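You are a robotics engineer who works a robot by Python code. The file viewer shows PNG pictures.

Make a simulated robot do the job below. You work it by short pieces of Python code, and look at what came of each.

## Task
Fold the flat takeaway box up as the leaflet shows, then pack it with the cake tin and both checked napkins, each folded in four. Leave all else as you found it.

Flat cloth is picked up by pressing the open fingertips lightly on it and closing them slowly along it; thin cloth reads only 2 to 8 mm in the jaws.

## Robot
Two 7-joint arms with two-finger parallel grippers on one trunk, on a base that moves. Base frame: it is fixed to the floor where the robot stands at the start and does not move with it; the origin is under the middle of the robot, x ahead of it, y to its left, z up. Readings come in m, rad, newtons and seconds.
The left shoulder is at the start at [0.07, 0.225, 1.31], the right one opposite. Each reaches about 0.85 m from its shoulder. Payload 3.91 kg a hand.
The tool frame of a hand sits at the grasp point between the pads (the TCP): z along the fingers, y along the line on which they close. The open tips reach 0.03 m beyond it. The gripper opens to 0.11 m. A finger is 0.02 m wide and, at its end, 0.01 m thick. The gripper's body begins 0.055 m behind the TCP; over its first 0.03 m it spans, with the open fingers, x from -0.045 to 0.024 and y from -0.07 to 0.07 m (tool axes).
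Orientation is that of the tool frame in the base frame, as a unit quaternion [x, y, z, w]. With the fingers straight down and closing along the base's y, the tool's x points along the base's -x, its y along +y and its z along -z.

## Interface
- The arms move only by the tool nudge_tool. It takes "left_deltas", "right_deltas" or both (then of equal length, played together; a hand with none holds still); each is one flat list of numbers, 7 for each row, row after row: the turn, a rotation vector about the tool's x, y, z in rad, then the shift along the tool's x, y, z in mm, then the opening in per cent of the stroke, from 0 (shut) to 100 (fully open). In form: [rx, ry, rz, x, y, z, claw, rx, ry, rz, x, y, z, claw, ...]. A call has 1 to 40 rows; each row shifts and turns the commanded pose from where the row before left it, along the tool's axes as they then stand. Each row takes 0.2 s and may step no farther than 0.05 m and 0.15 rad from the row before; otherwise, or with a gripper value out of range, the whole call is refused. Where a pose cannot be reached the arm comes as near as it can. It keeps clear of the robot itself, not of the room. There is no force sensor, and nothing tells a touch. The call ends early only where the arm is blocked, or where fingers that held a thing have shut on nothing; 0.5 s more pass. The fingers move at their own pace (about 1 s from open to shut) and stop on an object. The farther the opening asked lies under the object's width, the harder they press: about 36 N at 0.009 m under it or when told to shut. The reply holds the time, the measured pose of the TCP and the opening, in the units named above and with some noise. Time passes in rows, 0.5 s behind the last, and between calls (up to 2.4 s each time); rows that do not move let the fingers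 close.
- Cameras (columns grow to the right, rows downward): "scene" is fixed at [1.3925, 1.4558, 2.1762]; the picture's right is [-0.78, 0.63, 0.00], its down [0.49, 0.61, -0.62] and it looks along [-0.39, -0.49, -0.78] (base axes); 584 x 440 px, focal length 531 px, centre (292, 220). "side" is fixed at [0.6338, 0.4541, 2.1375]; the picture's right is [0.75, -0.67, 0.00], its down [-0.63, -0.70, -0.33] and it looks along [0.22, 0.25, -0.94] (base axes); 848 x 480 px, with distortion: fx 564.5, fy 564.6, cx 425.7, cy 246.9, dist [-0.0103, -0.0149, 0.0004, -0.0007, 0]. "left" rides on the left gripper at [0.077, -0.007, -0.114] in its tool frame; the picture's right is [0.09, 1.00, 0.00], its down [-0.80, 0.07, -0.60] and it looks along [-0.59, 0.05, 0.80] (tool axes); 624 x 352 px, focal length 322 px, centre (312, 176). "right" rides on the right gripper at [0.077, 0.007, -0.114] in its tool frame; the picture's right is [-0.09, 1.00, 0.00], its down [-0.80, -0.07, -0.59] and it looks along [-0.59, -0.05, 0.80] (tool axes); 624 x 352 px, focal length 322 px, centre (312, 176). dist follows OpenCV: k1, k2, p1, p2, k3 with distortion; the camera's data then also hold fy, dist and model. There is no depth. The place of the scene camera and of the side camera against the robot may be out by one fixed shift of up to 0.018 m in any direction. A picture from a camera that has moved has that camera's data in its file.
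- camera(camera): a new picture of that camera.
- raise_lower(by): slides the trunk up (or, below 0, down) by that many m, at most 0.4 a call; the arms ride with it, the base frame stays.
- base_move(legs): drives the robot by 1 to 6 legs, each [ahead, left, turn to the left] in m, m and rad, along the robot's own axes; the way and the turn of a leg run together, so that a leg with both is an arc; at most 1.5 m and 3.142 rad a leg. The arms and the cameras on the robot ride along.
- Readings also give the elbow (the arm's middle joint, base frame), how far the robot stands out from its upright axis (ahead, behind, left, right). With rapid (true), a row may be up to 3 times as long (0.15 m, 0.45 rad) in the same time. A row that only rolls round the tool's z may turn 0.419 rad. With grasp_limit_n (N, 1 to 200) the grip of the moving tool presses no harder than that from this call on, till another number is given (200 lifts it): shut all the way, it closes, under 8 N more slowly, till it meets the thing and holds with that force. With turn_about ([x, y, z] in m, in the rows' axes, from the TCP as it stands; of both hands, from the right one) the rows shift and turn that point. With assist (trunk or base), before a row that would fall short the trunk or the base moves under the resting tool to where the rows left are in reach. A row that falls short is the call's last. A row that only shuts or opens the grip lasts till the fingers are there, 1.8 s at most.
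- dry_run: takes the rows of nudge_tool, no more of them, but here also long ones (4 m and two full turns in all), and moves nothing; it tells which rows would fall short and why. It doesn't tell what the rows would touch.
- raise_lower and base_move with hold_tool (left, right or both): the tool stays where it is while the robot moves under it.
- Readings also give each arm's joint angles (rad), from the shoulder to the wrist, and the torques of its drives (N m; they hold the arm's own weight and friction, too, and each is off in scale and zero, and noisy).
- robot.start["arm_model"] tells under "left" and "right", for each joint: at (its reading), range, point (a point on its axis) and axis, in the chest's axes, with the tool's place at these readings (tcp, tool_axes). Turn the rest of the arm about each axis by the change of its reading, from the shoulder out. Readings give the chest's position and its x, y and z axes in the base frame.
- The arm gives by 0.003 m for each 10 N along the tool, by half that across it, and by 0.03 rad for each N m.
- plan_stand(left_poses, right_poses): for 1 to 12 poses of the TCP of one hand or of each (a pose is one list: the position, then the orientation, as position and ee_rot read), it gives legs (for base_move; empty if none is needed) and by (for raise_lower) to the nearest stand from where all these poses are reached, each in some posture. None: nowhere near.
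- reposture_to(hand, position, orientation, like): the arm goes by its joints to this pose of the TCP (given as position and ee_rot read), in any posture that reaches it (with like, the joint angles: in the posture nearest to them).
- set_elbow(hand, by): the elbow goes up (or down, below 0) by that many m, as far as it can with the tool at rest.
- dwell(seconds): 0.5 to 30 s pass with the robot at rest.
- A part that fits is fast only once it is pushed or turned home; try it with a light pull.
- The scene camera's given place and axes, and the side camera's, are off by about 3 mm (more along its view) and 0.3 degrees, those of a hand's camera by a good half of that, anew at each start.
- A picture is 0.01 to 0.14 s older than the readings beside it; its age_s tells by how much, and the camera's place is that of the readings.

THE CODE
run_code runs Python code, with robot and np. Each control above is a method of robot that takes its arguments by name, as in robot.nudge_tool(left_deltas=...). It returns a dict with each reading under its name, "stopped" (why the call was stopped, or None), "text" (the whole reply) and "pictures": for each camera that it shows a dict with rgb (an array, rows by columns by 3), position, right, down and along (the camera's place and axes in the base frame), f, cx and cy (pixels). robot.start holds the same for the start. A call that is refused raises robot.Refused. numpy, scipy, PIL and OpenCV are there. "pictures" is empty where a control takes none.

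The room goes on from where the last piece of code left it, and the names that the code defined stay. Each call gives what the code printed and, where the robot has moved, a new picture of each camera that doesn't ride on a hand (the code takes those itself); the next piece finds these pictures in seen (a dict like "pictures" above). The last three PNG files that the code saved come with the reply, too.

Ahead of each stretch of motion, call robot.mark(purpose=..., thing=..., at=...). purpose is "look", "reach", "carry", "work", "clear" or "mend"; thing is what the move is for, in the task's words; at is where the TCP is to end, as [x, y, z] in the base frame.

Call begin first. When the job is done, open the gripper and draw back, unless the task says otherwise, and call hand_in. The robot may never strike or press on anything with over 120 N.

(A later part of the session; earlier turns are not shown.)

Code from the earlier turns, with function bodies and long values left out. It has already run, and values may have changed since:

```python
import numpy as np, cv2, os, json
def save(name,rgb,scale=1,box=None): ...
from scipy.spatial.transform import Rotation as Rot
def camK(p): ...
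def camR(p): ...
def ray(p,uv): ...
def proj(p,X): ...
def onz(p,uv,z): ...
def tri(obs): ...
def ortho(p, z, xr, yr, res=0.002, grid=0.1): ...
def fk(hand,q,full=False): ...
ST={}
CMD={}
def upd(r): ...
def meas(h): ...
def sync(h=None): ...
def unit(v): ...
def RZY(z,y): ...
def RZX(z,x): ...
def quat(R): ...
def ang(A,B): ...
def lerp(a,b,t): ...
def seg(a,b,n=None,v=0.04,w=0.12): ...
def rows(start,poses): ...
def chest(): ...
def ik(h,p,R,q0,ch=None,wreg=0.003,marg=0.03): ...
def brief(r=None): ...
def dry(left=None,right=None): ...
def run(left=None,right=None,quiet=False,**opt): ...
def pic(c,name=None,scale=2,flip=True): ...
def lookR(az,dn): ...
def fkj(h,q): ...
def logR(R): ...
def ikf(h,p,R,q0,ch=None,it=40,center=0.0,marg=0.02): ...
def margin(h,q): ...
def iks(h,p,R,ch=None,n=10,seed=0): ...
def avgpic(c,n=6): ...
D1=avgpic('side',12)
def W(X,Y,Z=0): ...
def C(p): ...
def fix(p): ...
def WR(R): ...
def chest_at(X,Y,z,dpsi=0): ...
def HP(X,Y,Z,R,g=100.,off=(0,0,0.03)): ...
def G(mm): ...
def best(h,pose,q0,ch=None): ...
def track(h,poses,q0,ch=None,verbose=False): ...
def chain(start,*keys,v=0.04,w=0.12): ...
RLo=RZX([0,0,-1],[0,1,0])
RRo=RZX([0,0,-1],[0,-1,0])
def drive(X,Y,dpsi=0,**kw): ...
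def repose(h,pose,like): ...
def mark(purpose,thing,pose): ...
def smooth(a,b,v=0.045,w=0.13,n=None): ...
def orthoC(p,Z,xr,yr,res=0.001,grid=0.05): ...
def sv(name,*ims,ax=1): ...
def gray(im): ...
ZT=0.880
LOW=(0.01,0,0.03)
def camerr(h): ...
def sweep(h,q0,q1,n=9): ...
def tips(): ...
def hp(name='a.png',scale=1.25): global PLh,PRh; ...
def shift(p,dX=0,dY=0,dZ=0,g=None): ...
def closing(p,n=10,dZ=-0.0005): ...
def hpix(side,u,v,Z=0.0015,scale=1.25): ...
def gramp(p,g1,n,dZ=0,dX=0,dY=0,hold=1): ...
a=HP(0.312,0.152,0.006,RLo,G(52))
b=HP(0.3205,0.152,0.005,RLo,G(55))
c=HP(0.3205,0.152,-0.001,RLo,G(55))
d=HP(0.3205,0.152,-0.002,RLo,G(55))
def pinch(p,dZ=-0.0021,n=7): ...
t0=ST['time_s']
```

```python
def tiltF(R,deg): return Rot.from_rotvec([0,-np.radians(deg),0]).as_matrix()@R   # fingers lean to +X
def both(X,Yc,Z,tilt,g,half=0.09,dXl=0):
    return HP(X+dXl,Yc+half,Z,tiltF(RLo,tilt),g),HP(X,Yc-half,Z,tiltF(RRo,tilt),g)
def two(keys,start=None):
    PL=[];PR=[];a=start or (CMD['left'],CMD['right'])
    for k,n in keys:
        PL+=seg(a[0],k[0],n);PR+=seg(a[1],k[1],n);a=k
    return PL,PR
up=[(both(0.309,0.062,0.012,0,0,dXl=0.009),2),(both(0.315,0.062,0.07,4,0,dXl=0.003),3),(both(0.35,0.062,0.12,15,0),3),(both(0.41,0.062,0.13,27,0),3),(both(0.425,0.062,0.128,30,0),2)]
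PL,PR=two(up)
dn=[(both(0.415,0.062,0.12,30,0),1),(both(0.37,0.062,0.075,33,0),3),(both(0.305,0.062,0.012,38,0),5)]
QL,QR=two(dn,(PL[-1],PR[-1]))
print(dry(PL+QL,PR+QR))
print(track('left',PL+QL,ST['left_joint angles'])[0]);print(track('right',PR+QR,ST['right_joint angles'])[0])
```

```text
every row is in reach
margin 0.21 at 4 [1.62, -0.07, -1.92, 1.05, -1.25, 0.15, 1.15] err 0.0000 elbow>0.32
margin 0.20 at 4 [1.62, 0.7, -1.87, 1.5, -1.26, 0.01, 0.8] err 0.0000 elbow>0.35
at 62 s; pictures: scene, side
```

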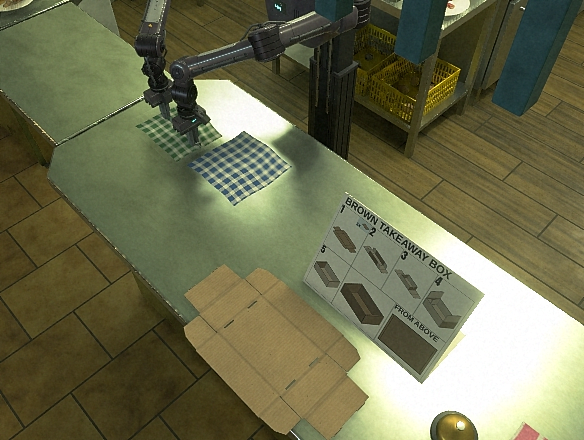

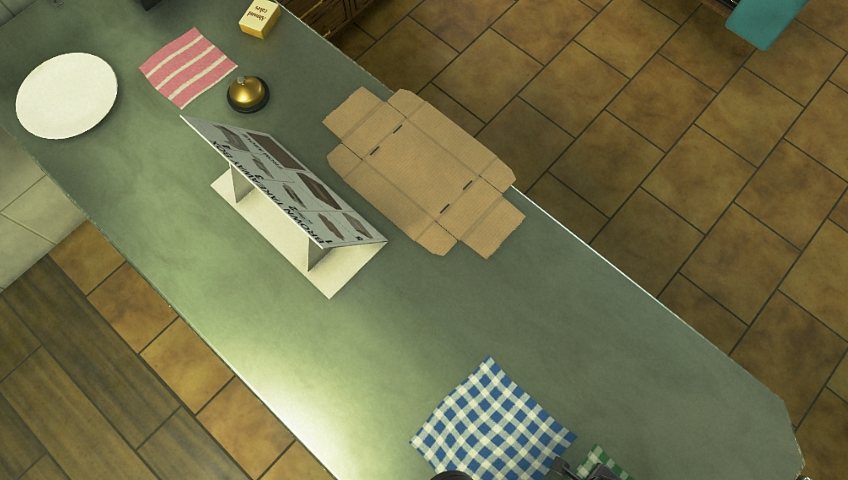

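```python
mark('work','green checked napkin',QL[-1])
r=run(PL,PR);hp()
def crop(cam,Pc,half,scale):
    u=proj(cam,[W(*Pc)])[0];h,w=cam['rgb'].shape[:2]
    return cv2.resize(cv2.getRectSubPix(cam['rgb'],(2*half,int(1.5*half)),(float(u[0]),float(u[1]))),None,fx=scale,fy=scale,interpolation=cv2.INTER_CUBIC)
sv('b.png',crop(fix(pic('scene')),(0.42,0.06,0.07),80,6))
```

```text
left [0.8963 0.1899 1.034 ] err [ 0.4 -0.   0. ] ang 0.006 gap 0.002 q [1.777, -0.066, -2.065, 1.148, -1.014, -0.108, 1.265] tq [13.99, 0.66, 5.28, -2.06, 0.27, -0.63, 0.09]
right [0.9127 0.0102 1.034 ] err [-0.1 -0.5  0. ] ang 0.003 gap 0.002 q [1.646, 0.78, -1.812, 1.557, -0.998, -0.312, 0.728] tq [20.22, -1.46, 10.14, -1.3, 0.59, -0.64, -0.15]
t 65.3 base [0.2561, 0.175, 0.097] chest z 1.3104 out [0.66, 0.26, 0.28, 0.5]
at 66 s; pictures: scene, side, a.png, b.png
```

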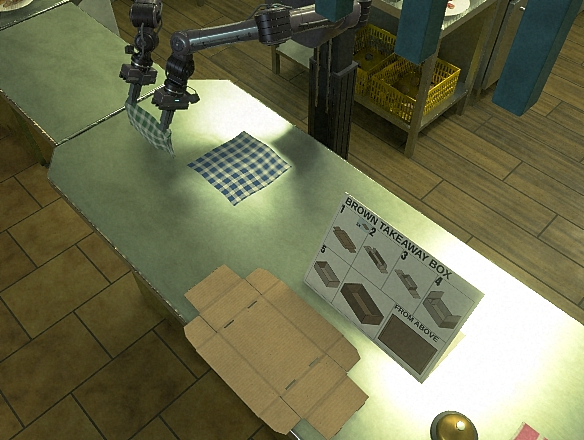

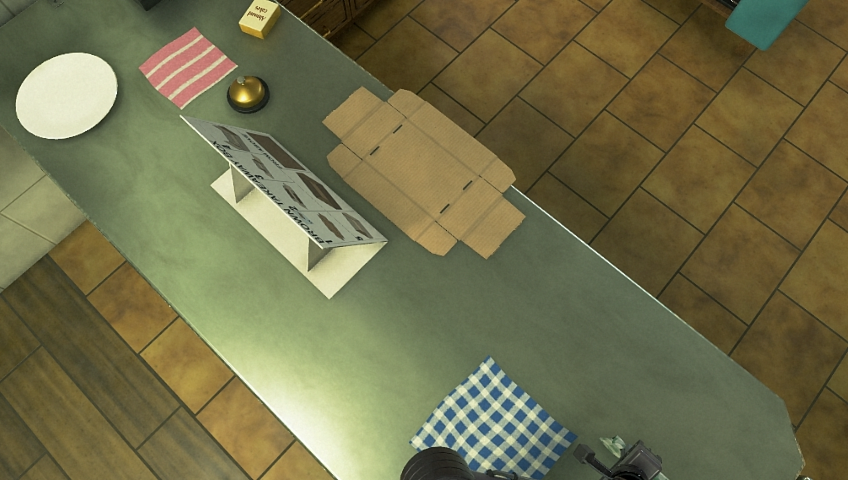

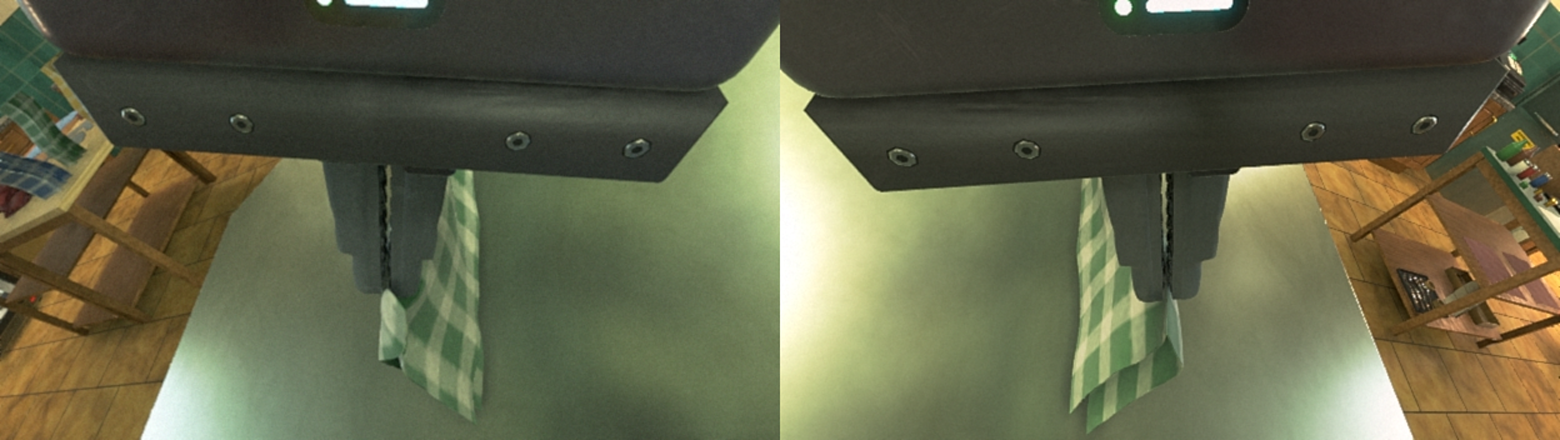

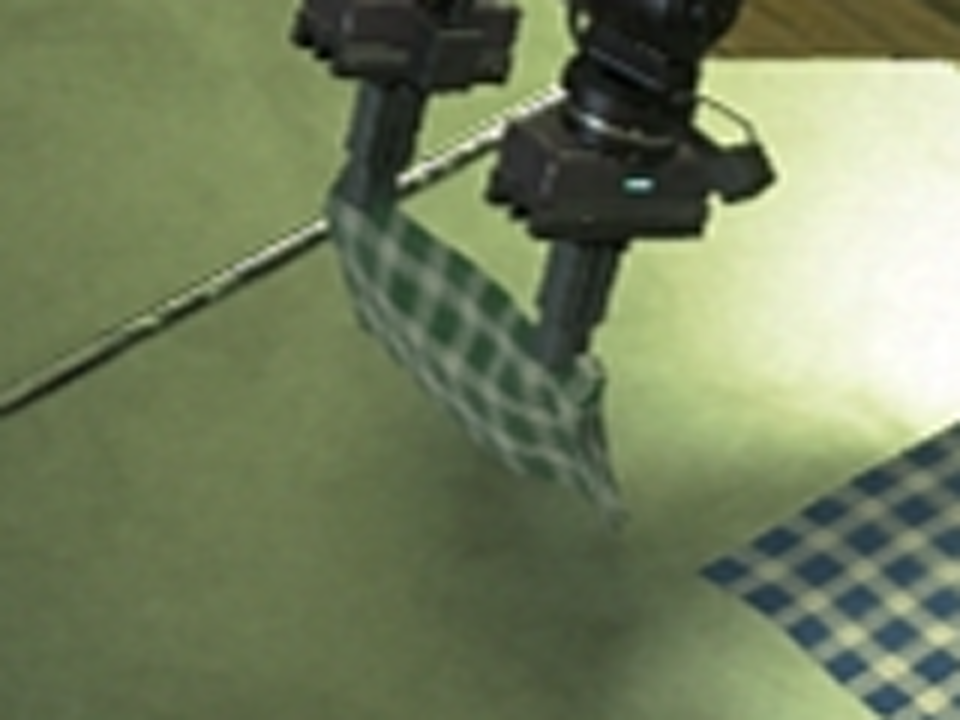

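```python
def huv(side,u,v,scale=1.25):
    if side=='right':u-=624*scale
    return (PLh if side=='left' else PRh),(623-((u+.5)/scale-.5),351-((v+.5)/scale-.5))
def cuv(cam,Pc,half,scale,u,v):
    c=proj(cam,[W(*Pc)])[0];return cam,(c[0]+(u+.5)/scale-half,c[1]+(v+.5)/scale-int(1.5*half)/2)
Sx=fix(pic('scene'))
X,e=tri([huv('left',475,421),cuv(Sx,(0.42,0.06,0.07),80,6,622,527)]);print(C(X).round(3),e)
for uv in[(1087,433),(1070,414)]:
    p,u=huv('right',*uv);v=ray(p,[u])[0];print([C(p['position']+v*t).round(3).tolist() for t in(0.22,0.24,0.26)])
```

```text
[0.424 0.186 0.032] [array([-1.3, -1.5]), array([-0.3, -0.1])]
[[0.423, -0.07, 0.046], [0.43, -0.067, 0.028], [0.437, -0.064, 0.009]]
[[0.415, -0.062, 0.045], [0.421, -0.058, 0.026], [0.427, -0.054, 0.007]]
at 66 s; pictures: none, as the robot has not moved
```

```python
dn=[(both(0.422,0.062,0.116,30,0),1),(both(0.41,0.062,0.102,31,0),1),(both(0.365,0.062,0.058,36,0),3),(both(0.318,0.062,0.018,42,0),4),(both(0.308,0.062,0.012,44,0),2)]
QL,QR=two(dn)
print(dry(QL,QR))
r=run(QL,QR);hp()
sv('b.png',crop(fix(pic('scene')),(0.36,0.06,0.02),80,6))
```

```text
every row is in reach
left [0.7731 0.1781 0.9137] err [-0.5 -0.2  0.1] ang 0.003 gap 0.002 q [1.545, -0.073, -2.185, 1.531, -0.99, -0.773, 1.625] tq [11.14, -1.29, 5.3, -0.2, -0.11, -0.63, 0.05]
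right [ 0.79   -0.0022  0.9137] err [-0.5 -1.3  0.1] ang 0.002 gap 0.002 q [1.391, 1.033, -2.115, 1.969, -0.202, -0.824, 0.421] tq [14.43, -0.63, 8.63, 1.64, 0.91, -0.55, -0.16]
t 68.9 base [0.2561, 0.175, 0.097] chest z 1.3102 out [0.54, 0.26, 0.28, 0.55]
at 69 s; pictures: scene, side, a.png, b.png
```

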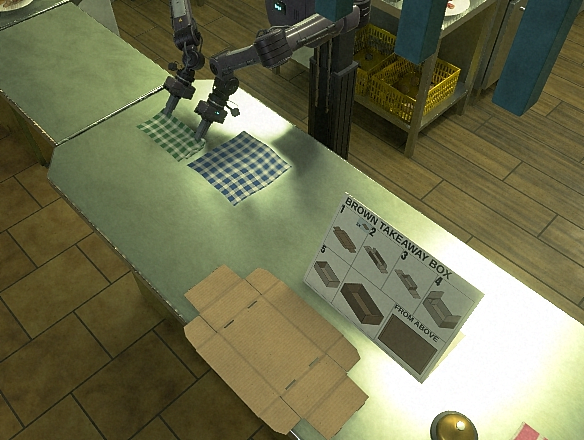

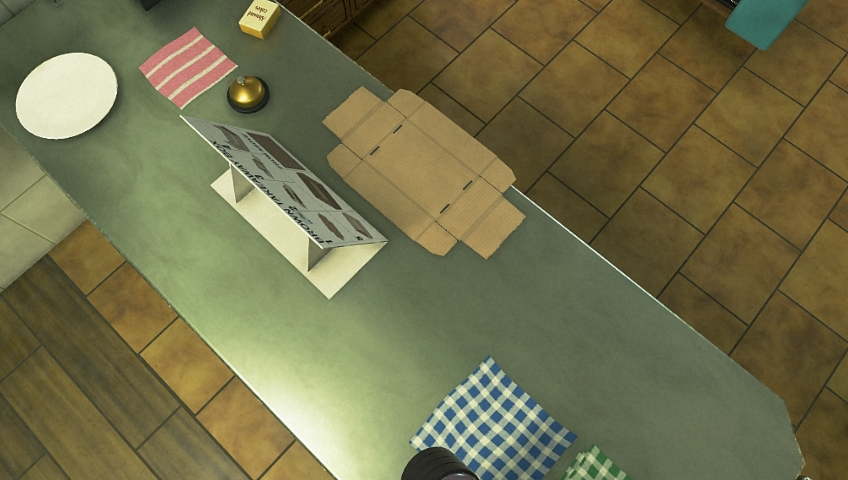

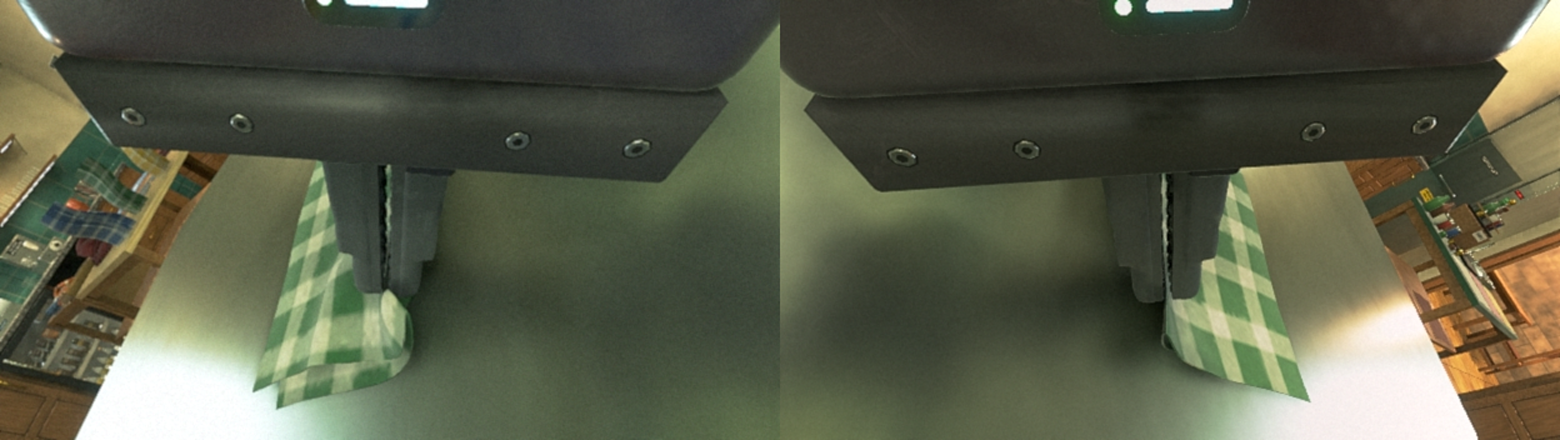

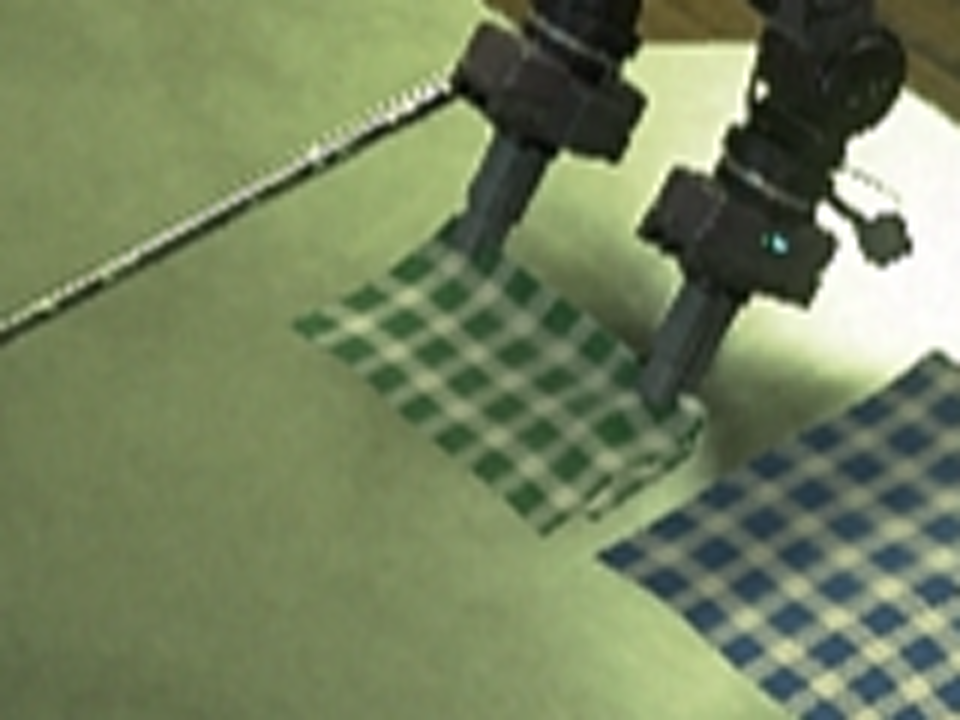

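```python
k1=[(both(0.306,0.062,0.016,44,G(18)),1),(both(0.301,0.062,0.018,44,G(18)),3),(both(0.27,0.062,0.026,44,G(20)),3),(both(0.245,0.085,0.055,36,G(30)),2)]
PL,PR=two(k1)
tg=both(0.279,0.343,0.03,0,G(55))
mid=both(0.26,0.25,0.06,12,G(50))
k2=[(mid,5),(both(0.275,0.325,0.042,3,G(55)),2),(tg,2)]
QL,QR=two(k2,(PL[-1],PR[-1]))
print(dry(PL+QL,PR+QR))
mark('clear','green checked napkin',PL[-1])
r=run(PL,PR,quiet=True)
mark('reach','blue checked napkin',QL[-1])
r=run(QL,QR);tips();hp()
sv('b.png',orthoC(PLh,0.0015,(0.12,0.45),(0.33,0.53),0.0005),orthoC(PRh,0.0015,(0.12,0.45),(0.16,0.36),0.0005))
sv('c.png',orthoC(fix(pic('scene')),0.002,(0.0,0.6),(-0.2,0.55),0.0008))
```

```text
every row is in reach
left [0.7396 0.4576 0.9394] err [ 0.6  0.3 -0.6] ang 0.005 gap 0.055 q [1.716, 0.698, -2.136, 1.595, -1.091, 0.094, 0.888] tq [11.89, -2.02, 6.19, -0.21, -0.07, -0.11, 0.12]
right [0.7563 0.2776 0.9405] err [ 0.3 -0.5  0.5] ang 0.002 gap 0.055 q [1.531, -0.065, -1.897, 1.11, -1.26, 0.101, 1.197] tq [20.52, -2.15, 8.1, -1.48, -0.23, -0.18, -0.17]
t 75.1 base [0.2561, 0.175, 0.097] chest z 1.3103 out [0.56, 0.26, 0.49, 0.28]
left tipC [279.7 433.2  29.4] cmd [279. 433.  30.] rot err [-0.002 -0.004  0.002] gap 0.055
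right tipC [279.3 252.4  30.5] cmd [279. 253.  30.] rot err [-0.001  0.001  0.001] gap 0.055
at 75 s; pictures: scene, side, a.png, b.png, c.png
```

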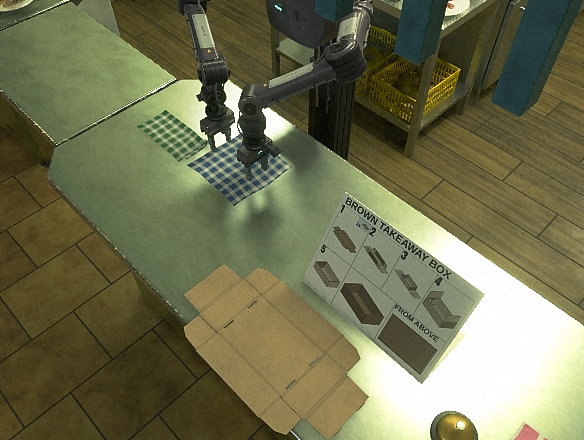

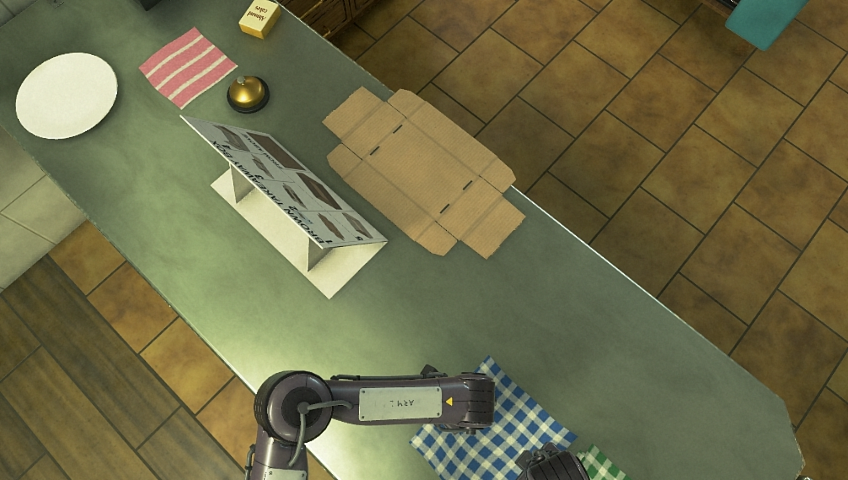

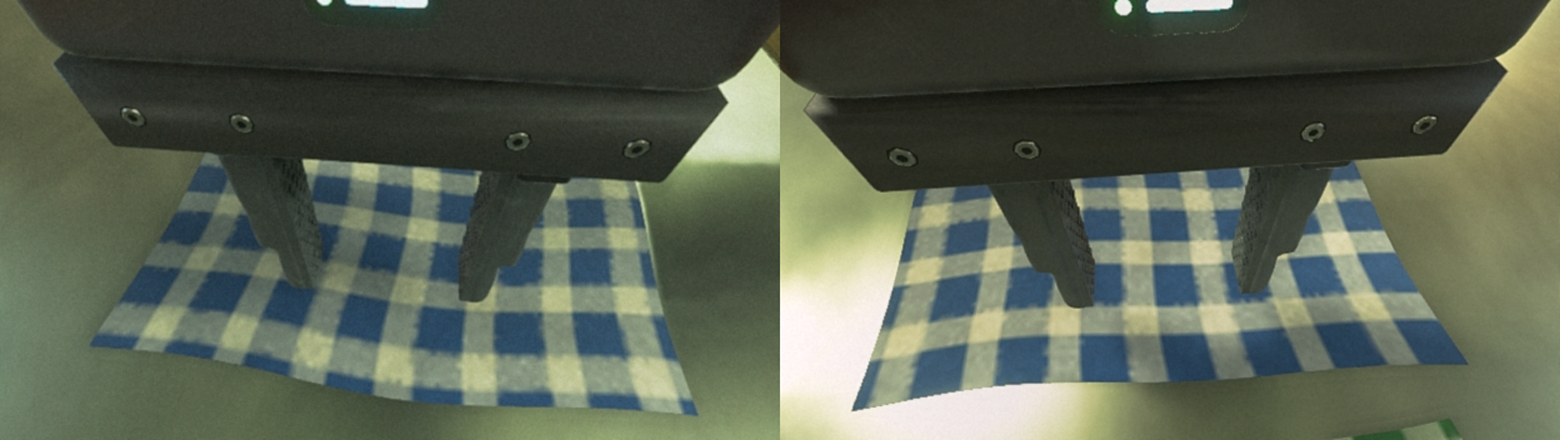

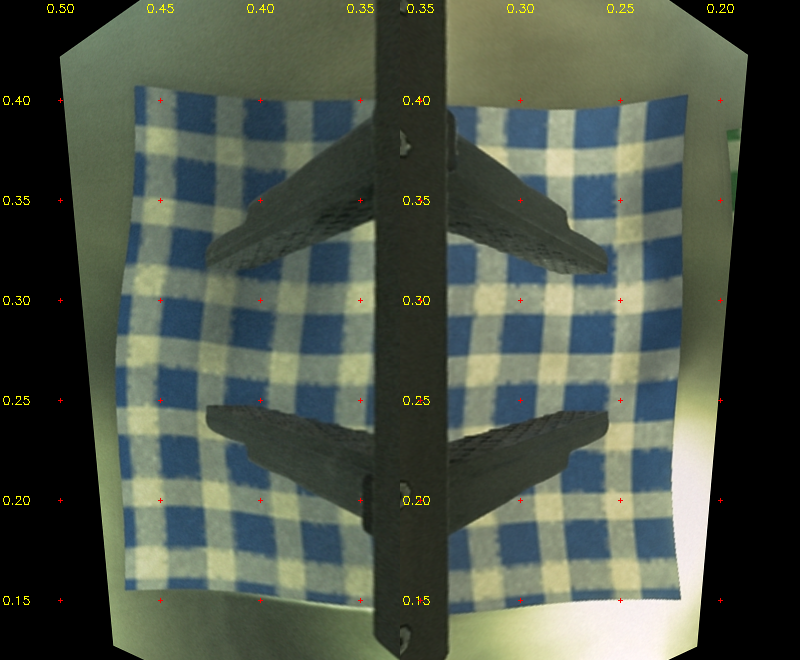

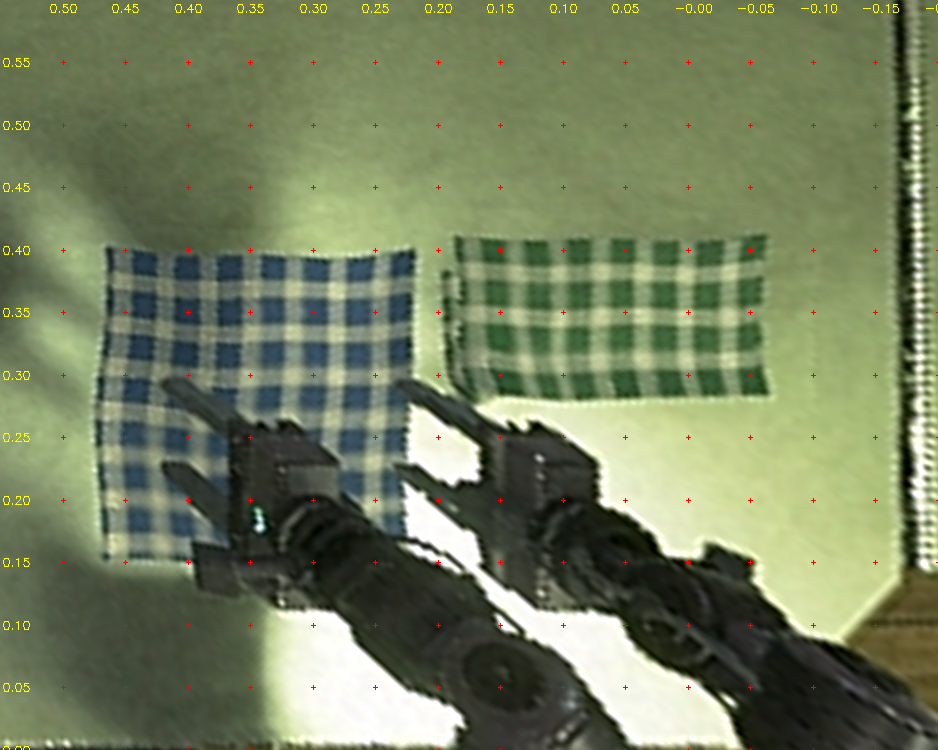

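```python
k=[(both(0.2755,0.343,0.008,0,G(45),dXl=0.0035),3),(both(0.2755,0.343,-0.002,0,G(45),dXl=0.0035),3)]
PL,PR=two(k)
r=run(PL,PR,quiet=True);tips()
mark('work','blue checked napkin',PL[-1])
def steps(p,gs): return [shift(p,g=G(g)) for g in gs]
t0=ST['time_s']
r=run(steps(CMD['left'],(34,23,12,0)),steps(CMD['right'],(34,23,12,0)));tips();hp();print(ST['time_s']-t0)
sv('b.png',orthoC(PLh,0.0015,(0.12,0.45),(0.33,0.53),0.0005),orthoC(PRh,0.0015,(0.12,0.45),(0.16,0.36),0.0005))
```

```text
left tipC [279.6 432.7   1.3] cmd [279. 433.  -2.] rot err [-0.004 -0.001  0.002] gap 0.045
right tipC [275.4 252.3   1. ] cmd [275.5 253.   -2. ] rot err [-0.003  0.     0.001] gap 0.045
left [0.7398 0.4568 0.9113] err [ 0.8 -0.5  3.3] ang 0.007 gap 0.002 q [1.648, 0.674, -2.142, 1.541, -1.042, 0.07, 0.869] tq [10.29, -0.93, 4.54, -0.37, -0.22, -0.16, 0.08]
right [0.7518 0.2774 0.9109] err [-0.7 -0.4  2.9] ang 0.006 gap 0.0022 q [1.473, -0.086, -1.929, 1.063, -1.22, 0.075, 1.18] tq [17.24, -1.98, 6.03, -0.91, -0.18, -0.27, -0.12]
t 83.7 base [0.2561, 0.175, 0.097] chest z 1.3103 out [0.56, 0.26, 0.48, 0.28]
left tipC [279.9 432.3   1.3] cmd [279. 433.  -2.] rot err [-0.003 -0.006 -0.002] gap 0.002
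right tipC [274.8 252.5   0.9] cmd [275.5 253.   -2. ] rot err [-0.006  0.     0.002] gap 0.0022
7.1000000000000085
at 84 s; pictures: scene, side, a.png, b.png
```

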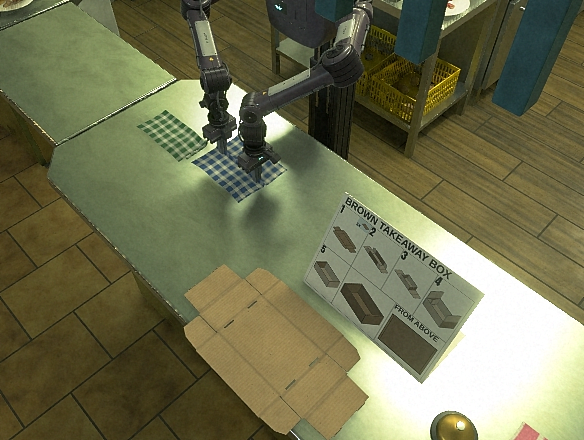

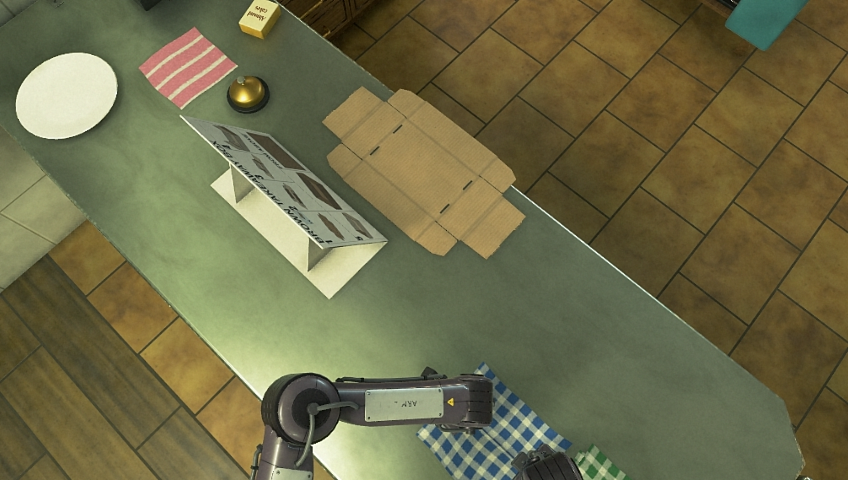

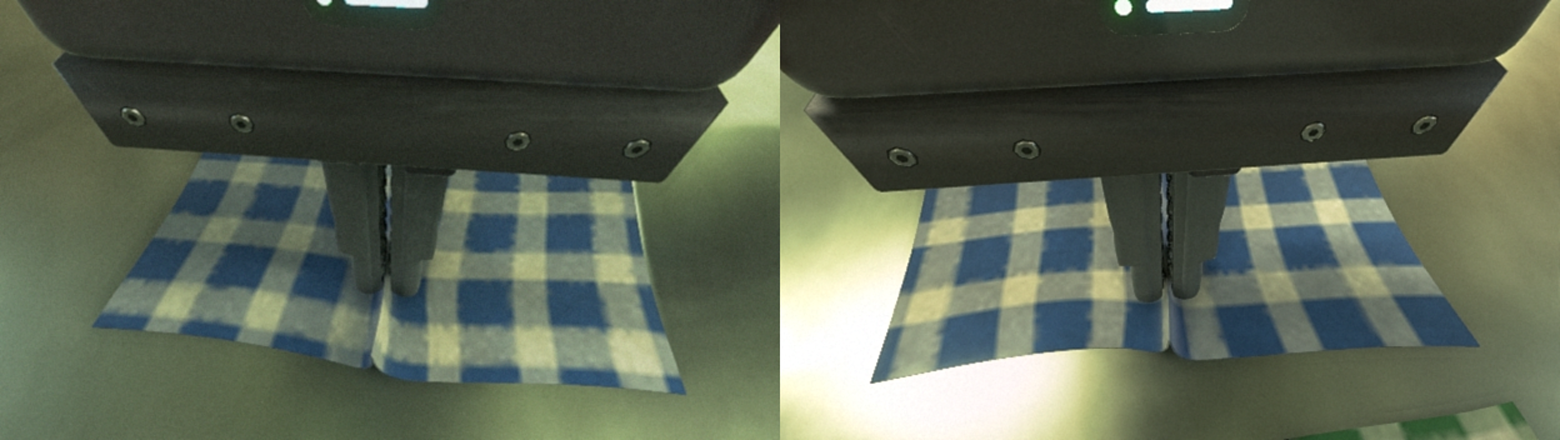

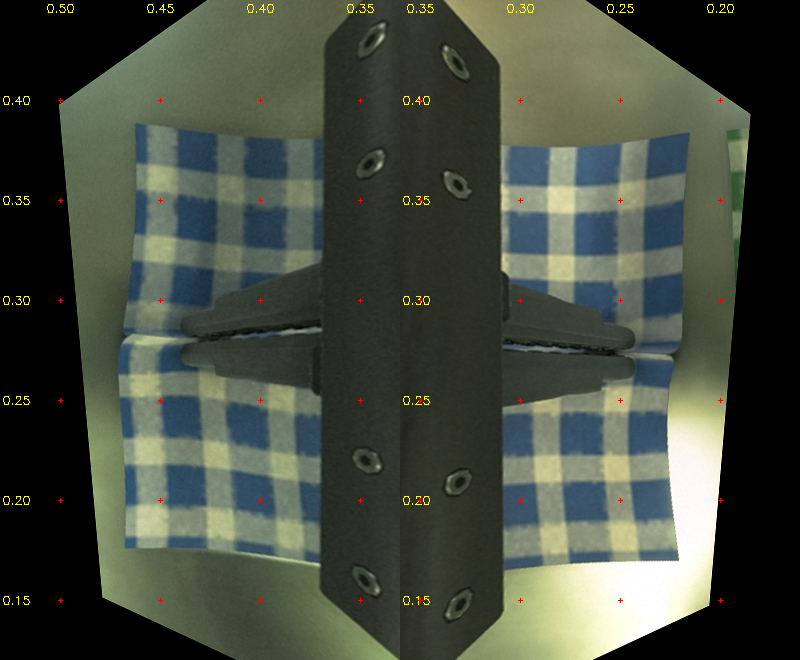

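```python
up=[(both(0.2755,0.343,0.012,0,0,dXl=0.003),2),(both(0.2755,0.343,0.075,0,0),3),(both(0.272,0.335,0.12,2,0),2),(both(0.265,0.29,0.14,5,0),2),(both(0.25,0.12,0.14,12,0),5),(both(0.247,0.075,0.135,15,0),2),(both(0.246,0.062,0.128,16,0),2)]
PL,PR=two(up)
for tl in (35,25,18):
    dn=[(both(0.244,0.062,0.118,16,0),2),(both(0.233,0.062,0.104,17,0),1),(both(0.188,0.062,0.06,(16+tl)/2,0),3),(both(0.142,0.062,0.018,tl-1,0),4),(both(0.132,0.062,0.011,tl,0),2)]
    QL,QR=two(dn,(PL[-1],PR[-1]))
    k1=[(both(0.130,0.062,0.013,tl,G(18)),1),(both(0.125,0.062,0.015,tl,G(18)),3),(both(0.10,0.062,0.026,tl-3,G(20)),3),(both(0.09,0.07,0.06,tl-8,G(30)),2)]
    UL,UR=two(k1,(QL[-1],QR[-1]))
    print(tl,len(PL+QL+UL),dry(PL+QL+UL,PR+QR+UR))
    print(track('left',PL+QL+UL,ST['left_joint angles'])[0]);print(track('right',PR+QR+UR,ST['right_joint angles'])[0])
```

```text
35 39 right hand would fall short: row 38, 39 (row 38: joint 4 at its end (1 is at the shoulder); short by 0.009 m and 0.017 rad; the last pose is in reach with the trunk moved by 0.05 m; with assist the robot looks for a place from which the rows are in reach)
margin 0.04 at 34 [1.55, -0.27, -2.13, 1.9, -1.43, -0.68, 2.29] err 0.0000 elbow>0.40
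margin 0.02 at 37 [-0.56, 1.0, -0.09, 2.49, -0.79, -1.08, 0.12] err 0.0112 elbow>0.21
25 39 every row is in reach
margin 0.15 at 34 [1.55, -0.12, -2.05, 1.9, -1.32, -0.54, 2.06] err 0.0000 elbow>0.41
margin 0.03 at 38 [1.0, 1.23, -1.4, 2.48, -1.36, -0.69, 1.16] err 0.0000 elbow>0.36
18 39 every row is in reach
margin 0.15 at 6 [1.81, 0.78, -1.95, 1.71, -1.31, 0.11, 0.91] err 0.0000 elbow>0.41
margin 0.08 at 38 [1.23, 1.17, -1.58, 2.42, -1.39, -0.49, 1.2] err 0.0000 elbow>0.37
at 84 s; pictures: scene, side
```

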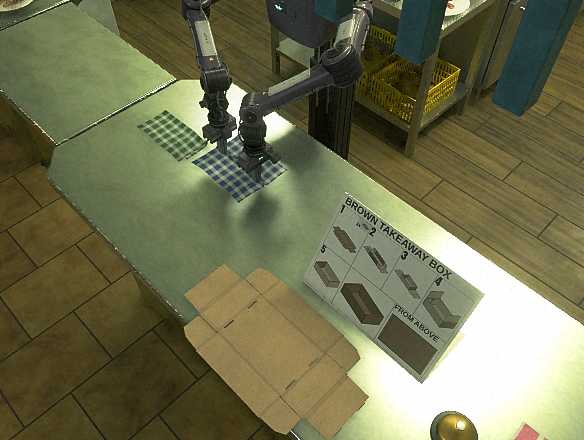

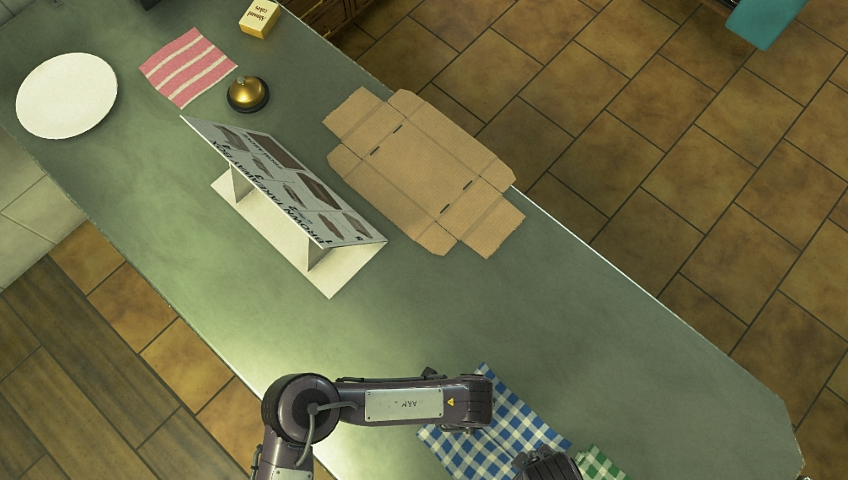

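```python
tl=25
dn=[(both(0.244,0.062,0.118,16,0),2),(both(0.233,0.062,0.104,17,0),1),(both(0.188,0.062,0.06,(16+tl)/2,0),3),(both(0.142,0.062,0.018,tl+2,0),4),(both(0.132,0.062,0.011,tl+3,0),2)]
QL,QR=two(dn,(PL[-1],PR[-1]))
print(dry(PL+QL,PR+QR))
mark('work','blue checked napkin',QL[-1])
r=run(PL+QL,PR+QR);hp()
sv('b.png',crop(fix(pic('scene')),(0.22,0.06,0.02),80,6))
```

```text
every row is in reach
left [0.6062 0.1633 0.9176] err [1.1 0.9 0.1] ang 0.004 gap 0.002 q [1.613, -0.192, -2.135, 1.888, -1.26, -0.559, 2.114] tq [9.06, -0.53, 5.33, 0.66, -0.84, -0.34, 0.04]
right [ 0.6227 -0.0165  0.9179] err [0.7 0.3 0.4] ang 0.003 gap 0.0022 q [1.386, 1.269, -2.143, 2.367, -0.578, -0.911, 0.648] tq [9.15, 0.03, 7.05, 2.99, 0.21, -0.61, -0.16]
t 90.8 base [0.2561, 0.175, 0.097] chest z 1.3096 out [0.44, 0.26, 0.29, 0.58]
at 91 s; pictures: scene, side, a.png, b.png
```

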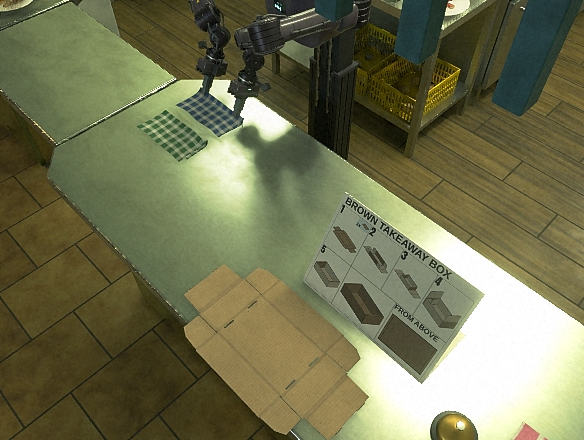

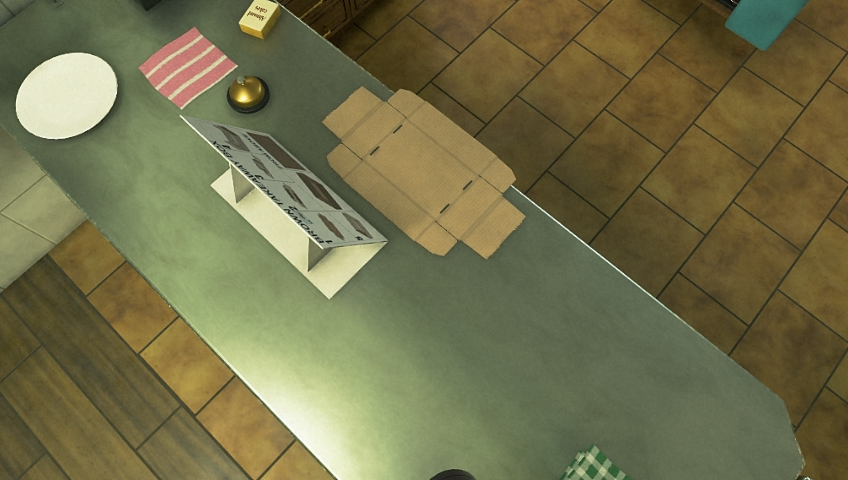

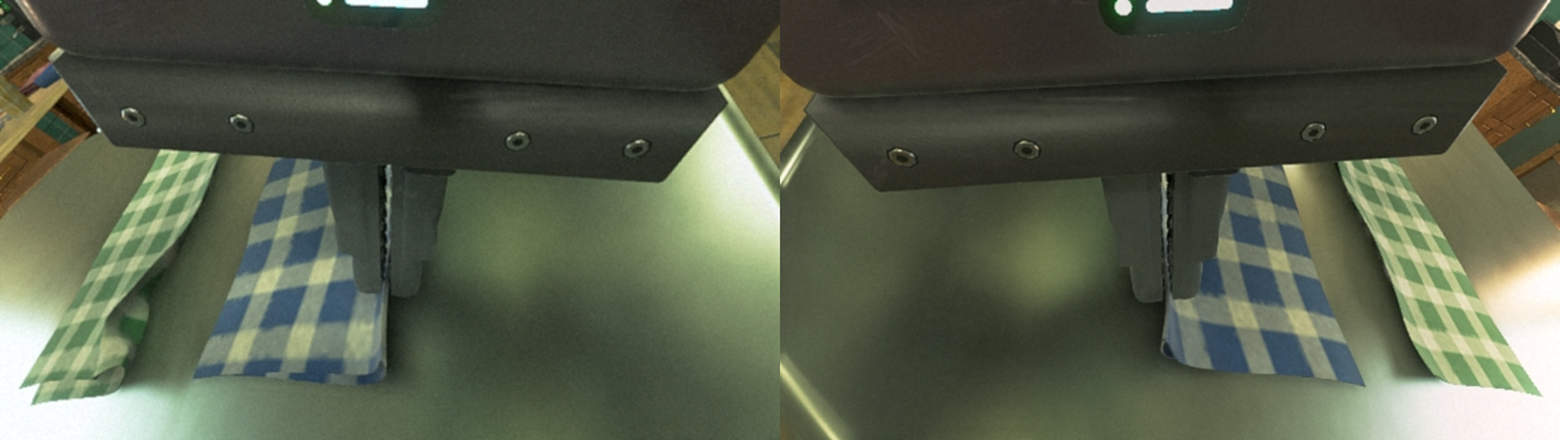

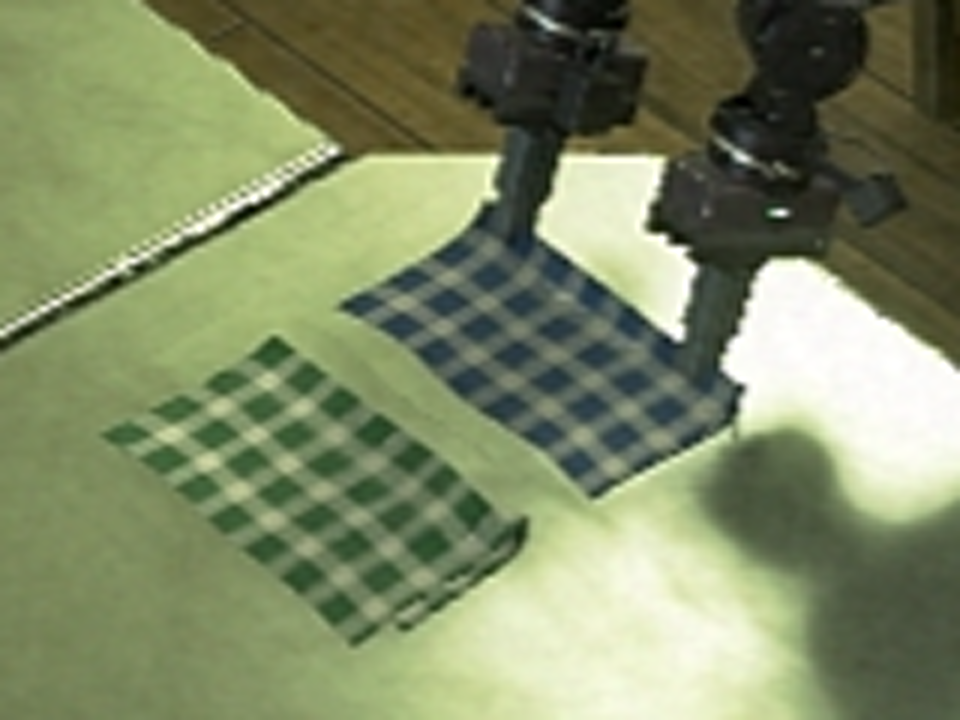

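```python
SH=np.array([-0.002,-0.004,-0.018])
sv('a.png',orthoC(fix(D1),0.0025,(0.26,0.80),(0.58,1.2),0.0005,0.05))
FL=Rot.from_rotvec([0,0,np.pi]).as_matrix()
for by in (0.33,0.38):
  ch=chest_at(-0.228,by,1.31)
  for nm,F,lw in(('under',np.eye(3),(0.01,0,0.03)),('top',FL,(-0.01,0,0.03))):
    ks=[HP(0.52,0.722,0.003,lookR(8,52)@F,G(36),lw),HP(0.505,0.45,0.003,lookR(8,52)@F,G(36),lw),HP(0.44,0.34,0.003,lookR(8,56)@F,G(36),lw),HP(0.12,0.337,0.003,lookR(8,75)@F,G(36),lw)]
    o=iks('left',ks[0][0],ks[0][1],ch,n=14)
    for m,q in o[:2]:
        cp,cR=ch;pts=fkj('left',q)[3]@cR.T+cp
        print(by,nm,m,q,'elb',C(pts[3]).round(2),track('left',chain(*ks),q,ch)[0])
```

```text
0.33 under 0.68 [ 0.85  0.52 -0.56  0.72 -0.57 -0.57  0.96] elb [0.05 0.69 0.27] margin 0.27 at 18 [-0.0, 0.2, -0.77, 2.02, -0.39, -1.73, 1.31] err 0.0000 elbow>0.13
0.33 under 0.67 [ 1.06  0.62 -1.17  0.7  -0.61 -0.31  1.44] elb [0.07 0.71 0.31] margin 0.25 at 18 [-0.04, 0.13, -0.67, 2.01, -0.67, -1.75, 1.47] err 0.0000 elbow>0.13
0.33 top 0.67 [ 0.97  0.6  -0.94  0.7  -0.61 -0.41 -1.87] elb [0.06 0.71 0.3 ] margin 0.24 at 18 [-0.06, 0.08, -0.62, 1.99, -0.81, -1.77, -1.59] err 0.0000 elbow>0.13
0.33 top 0.26 [ 1.18 -0.14  1.48  0.7   0.61 -0.44  1.45] elb [0.12 0.53 0.32] margin 0.02 at 9 [1.25, -0.38, 1.5, 0.05, 0.87, 0.29, 1.99] err 0.2228 elbow>0.29
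0.38 under 0.79 [ 0.81  0.49 -0.59  0.83 -0.54 -0.65  1.03] elb [0.05 0.74 0.26] margin 0.25 at 18 [0.11, 0.13, -0.92, 1.91, -0.3, -1.76, 1.36] err 0.0000 elbow>0.13
0.38 under 0.77 [ 1.03  0.59 -1.14  0.81 -0.61 -0.43  1.49] elb [0.07 0.76 0.31] margin 0.24 at 18 [0.07, 0.07, -0.82, 1.89, -0.58, -1.77, 1.52] err 0.0000 elbow>0.13
0.38 top 0.78 [ 0.93  0.56 -0.91  0.81 -0.59 -0.52 -1.84] elb [0.06 0.75 0.29] margin 0.22 at 18 [0.05, 0.02, -0.76, 1.87, -0.76, -1.79, -1.5] err 0.0000 elbow>0.13
0.38 top 0.13 [ 1.22 -0.27  1.59  0.81  0.6  -0.36  1.37] elb [0.12 0.54 0.33] margin 0.02 at 7 [1.23, -0.38, 1.33, 0.05, 0.79, 0.2, 2.09] err 0.2359 elbow>0.29
at 91 s; pictures: a.png
```

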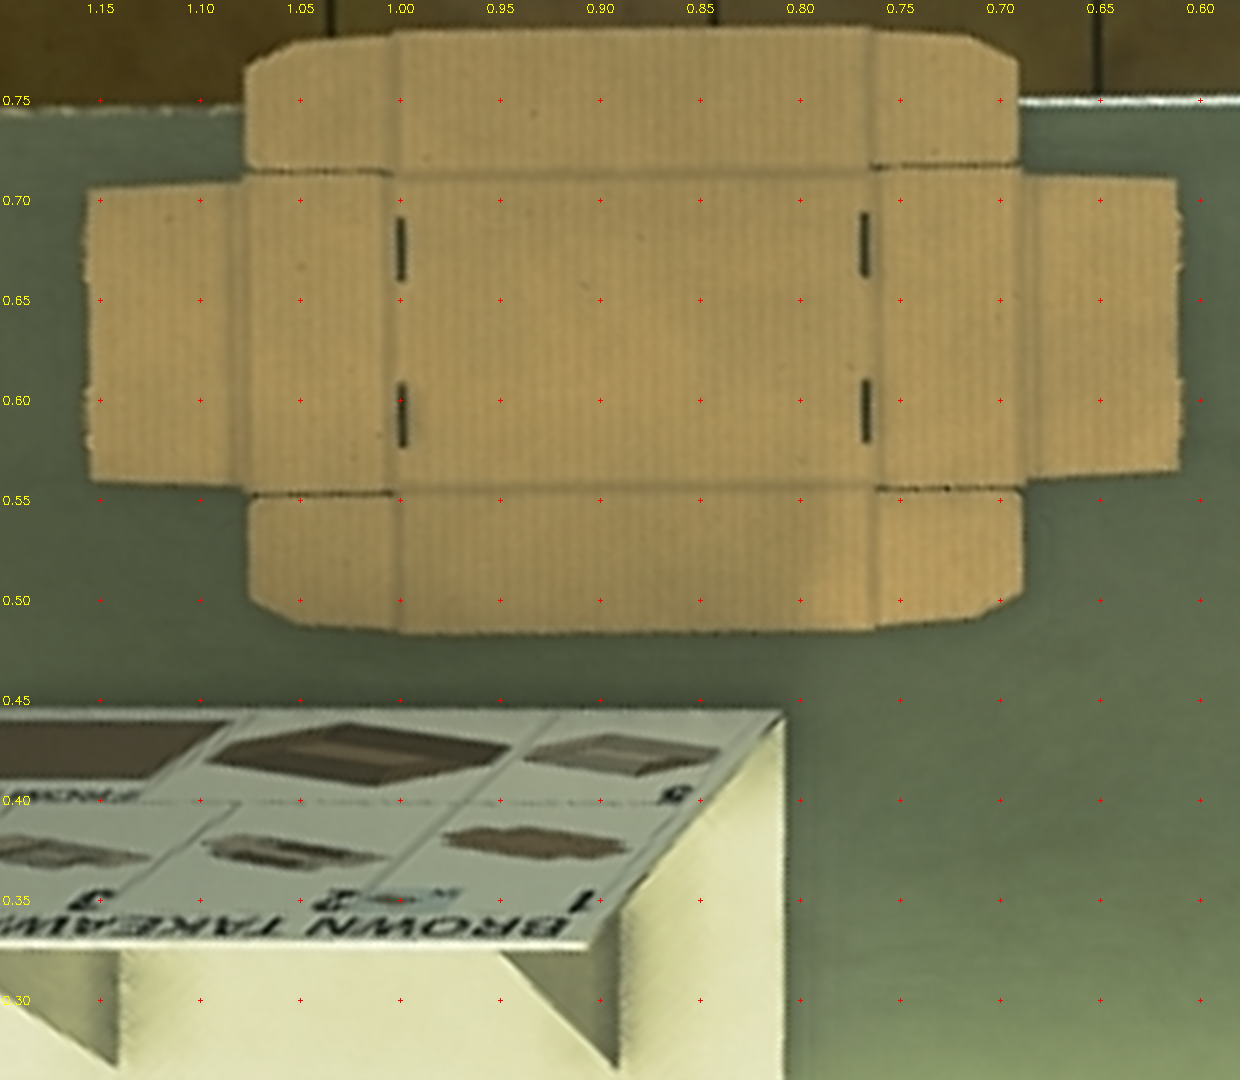

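```python
k1=[(both(0.130,0.062,0.013,28,G(18)),1),(both(0.125,0.062,0.015,28,G(18)),3),(both(0.10,0.062,0.026,22,G(20)),3),(both(0.095,0.062,0.06,14,G(30)),2)]
UL,UR=two(k1)
UL+=seg(UL[-1],HP(0.13,0.20,0.09,tiltF(RLo,12),G(36)),3);UR+=seg(UR[-1],HP(0.14,-0.04,0.09,tiltF(RRo,6),G(36)),3)
print(dry(UL,UR))
mark('clear','blue checked napkin',UL[-1])
r=run(UL,UR,quiet=True)
Rb=lookR(8,52)
preB=HP(0.485,0.712,0.05,Rb,G(36),LOW)
mark('reach','takeaway box',preB)
r=drive(-0.228,0.33)
PL=smooth(CMD['left'],preB);print(dry(left=PL));print(track('left',PL,ST['left_joint angles'],verbose=True)[0])
```

```text
every row is in reach
base C [-0.2234  0.3294] dpsi -0.0022 None
every row is in reach
0 [ 1.83  0.18 -1.98  2.09 -1.19 -0.16  1.88] 0.0 0.0 elb [0.13 0.59 0.5 ] wr [0.08 0.33 0.38]
1 [ 1.83  0.23 -2.    2.1  -1.17 -0.18  1.88] 0.0 0.0 elb [0.13 0.6  0.5 ] wr [0.09 0.35 0.38]
2 [ 1.82  0.32 -2.01  2.1  -1.16 -0.22  1.88] 0.0 0.0 elb [0.13 0.63 0.49] wr [0.11 0.37 0.37]
3 [ 1.79  0.44 -2.01  2.1  -1.14 -0.28  1.86] 0.0 0.0 elb [0.12 0.66 0.48] wr [0.13 0.4  0.37]
4 [ 1.74  0.57 -2.    2.08 -1.12 -0.34  1.82] 0.0 0.0 elb [0.1  0.7  0.47] wr [0.15 0.43 0.37]
5 [ 1.69  0.68 -1.96  2.05 -1.1  -0.38  1.78] 0.0 0.0 elb [0.09 0.73 0.45] wr [0.16 0.47 0.36]
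6 [ 1.63  0.78 -1.91  2.   -1.07 -0.41  1.75] 0.0 0.0 elb [0.07 0.75 0.44] wr [0.18 0.5  0.35]
7 [ 1.56  0.86 -1.85  1.95 -1.03 -0.44  1.71] 0.0 0.0 elb [0.05 0.77 0.42] wr [0.2  0.53 0.35]
8 [ 1.5   0.92 -1.78  1.88 -0.99 -0.45  1.69] 0.0 0.0 elb [0.04 0.78 0.41] wr [0.21 0.56 0.34]
9 [ 1.44  0.96 -1.72  1.81 -0.94 -0.45  1.68] 0.0 0.0 elb [0.03 0.78 0.4 ] wr [0.22 0.58 0.33]
10 [ 1.38  0.98 -1.66  1.73 -0.89 -0.44  1.67] 0.0 0.0 elb [0.02 0.79 0.39] wr [0.24 0.61 0.33]
11 [ 1.32  0.99 -1.6   1.64 -0.84 -0.43  1.68] 0.0 0.0 elb [0.02 0.79 0.39] wr [0.25 0.63 0.32]
12 [ 1.28  0.98 -1.55  1.54 -0.8  -0.42  1.69] 0.0 0.0 elb [0.02 0.79 0.38] wr [0.26 0.65 0.31]
13 [ 1.23  0.95 -1.49  1.42 -0.76 -0.4   1.71] 0.0 0.0 elb [0.02 0.78 0.37] wr [0.28 0.67 0.3 ]
14 [ 1.2   0.92 -1.44  1.3  -0.73 -0.39  1.72] 0.0 0.0 elb [0.03 0.78 0.36] wr [0.29 0.69 0.3 ]
15 [ 1.17  0.88 -1.39  1.19 -0.71 -0.37  1.73] 0.0 0.0 elb [0.04 0.77 0.35] wr [0.31 0.71 0.29]
16 [ 1.15  0.86 -1.35  1.13 -0.7  -0.37  1.72] 0.0 0.0 elb [0.04 0.77 0.35] wr [0.31 0.71 0.29]
17 [ 1.14  0.85 -1.31  1.1  -0.7  -0.38  1.71] 0.0 0.0 elb [0.04 0.76 0.35] wr [0.32 0.72 0.29]
margin 0.28 at 0 [1.83, 0.18, -1.98, 2.09, -1.19, -0.16, 1.88] err 0.0000 elbow>0.35
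at 96 s; pictures: scene, side
```

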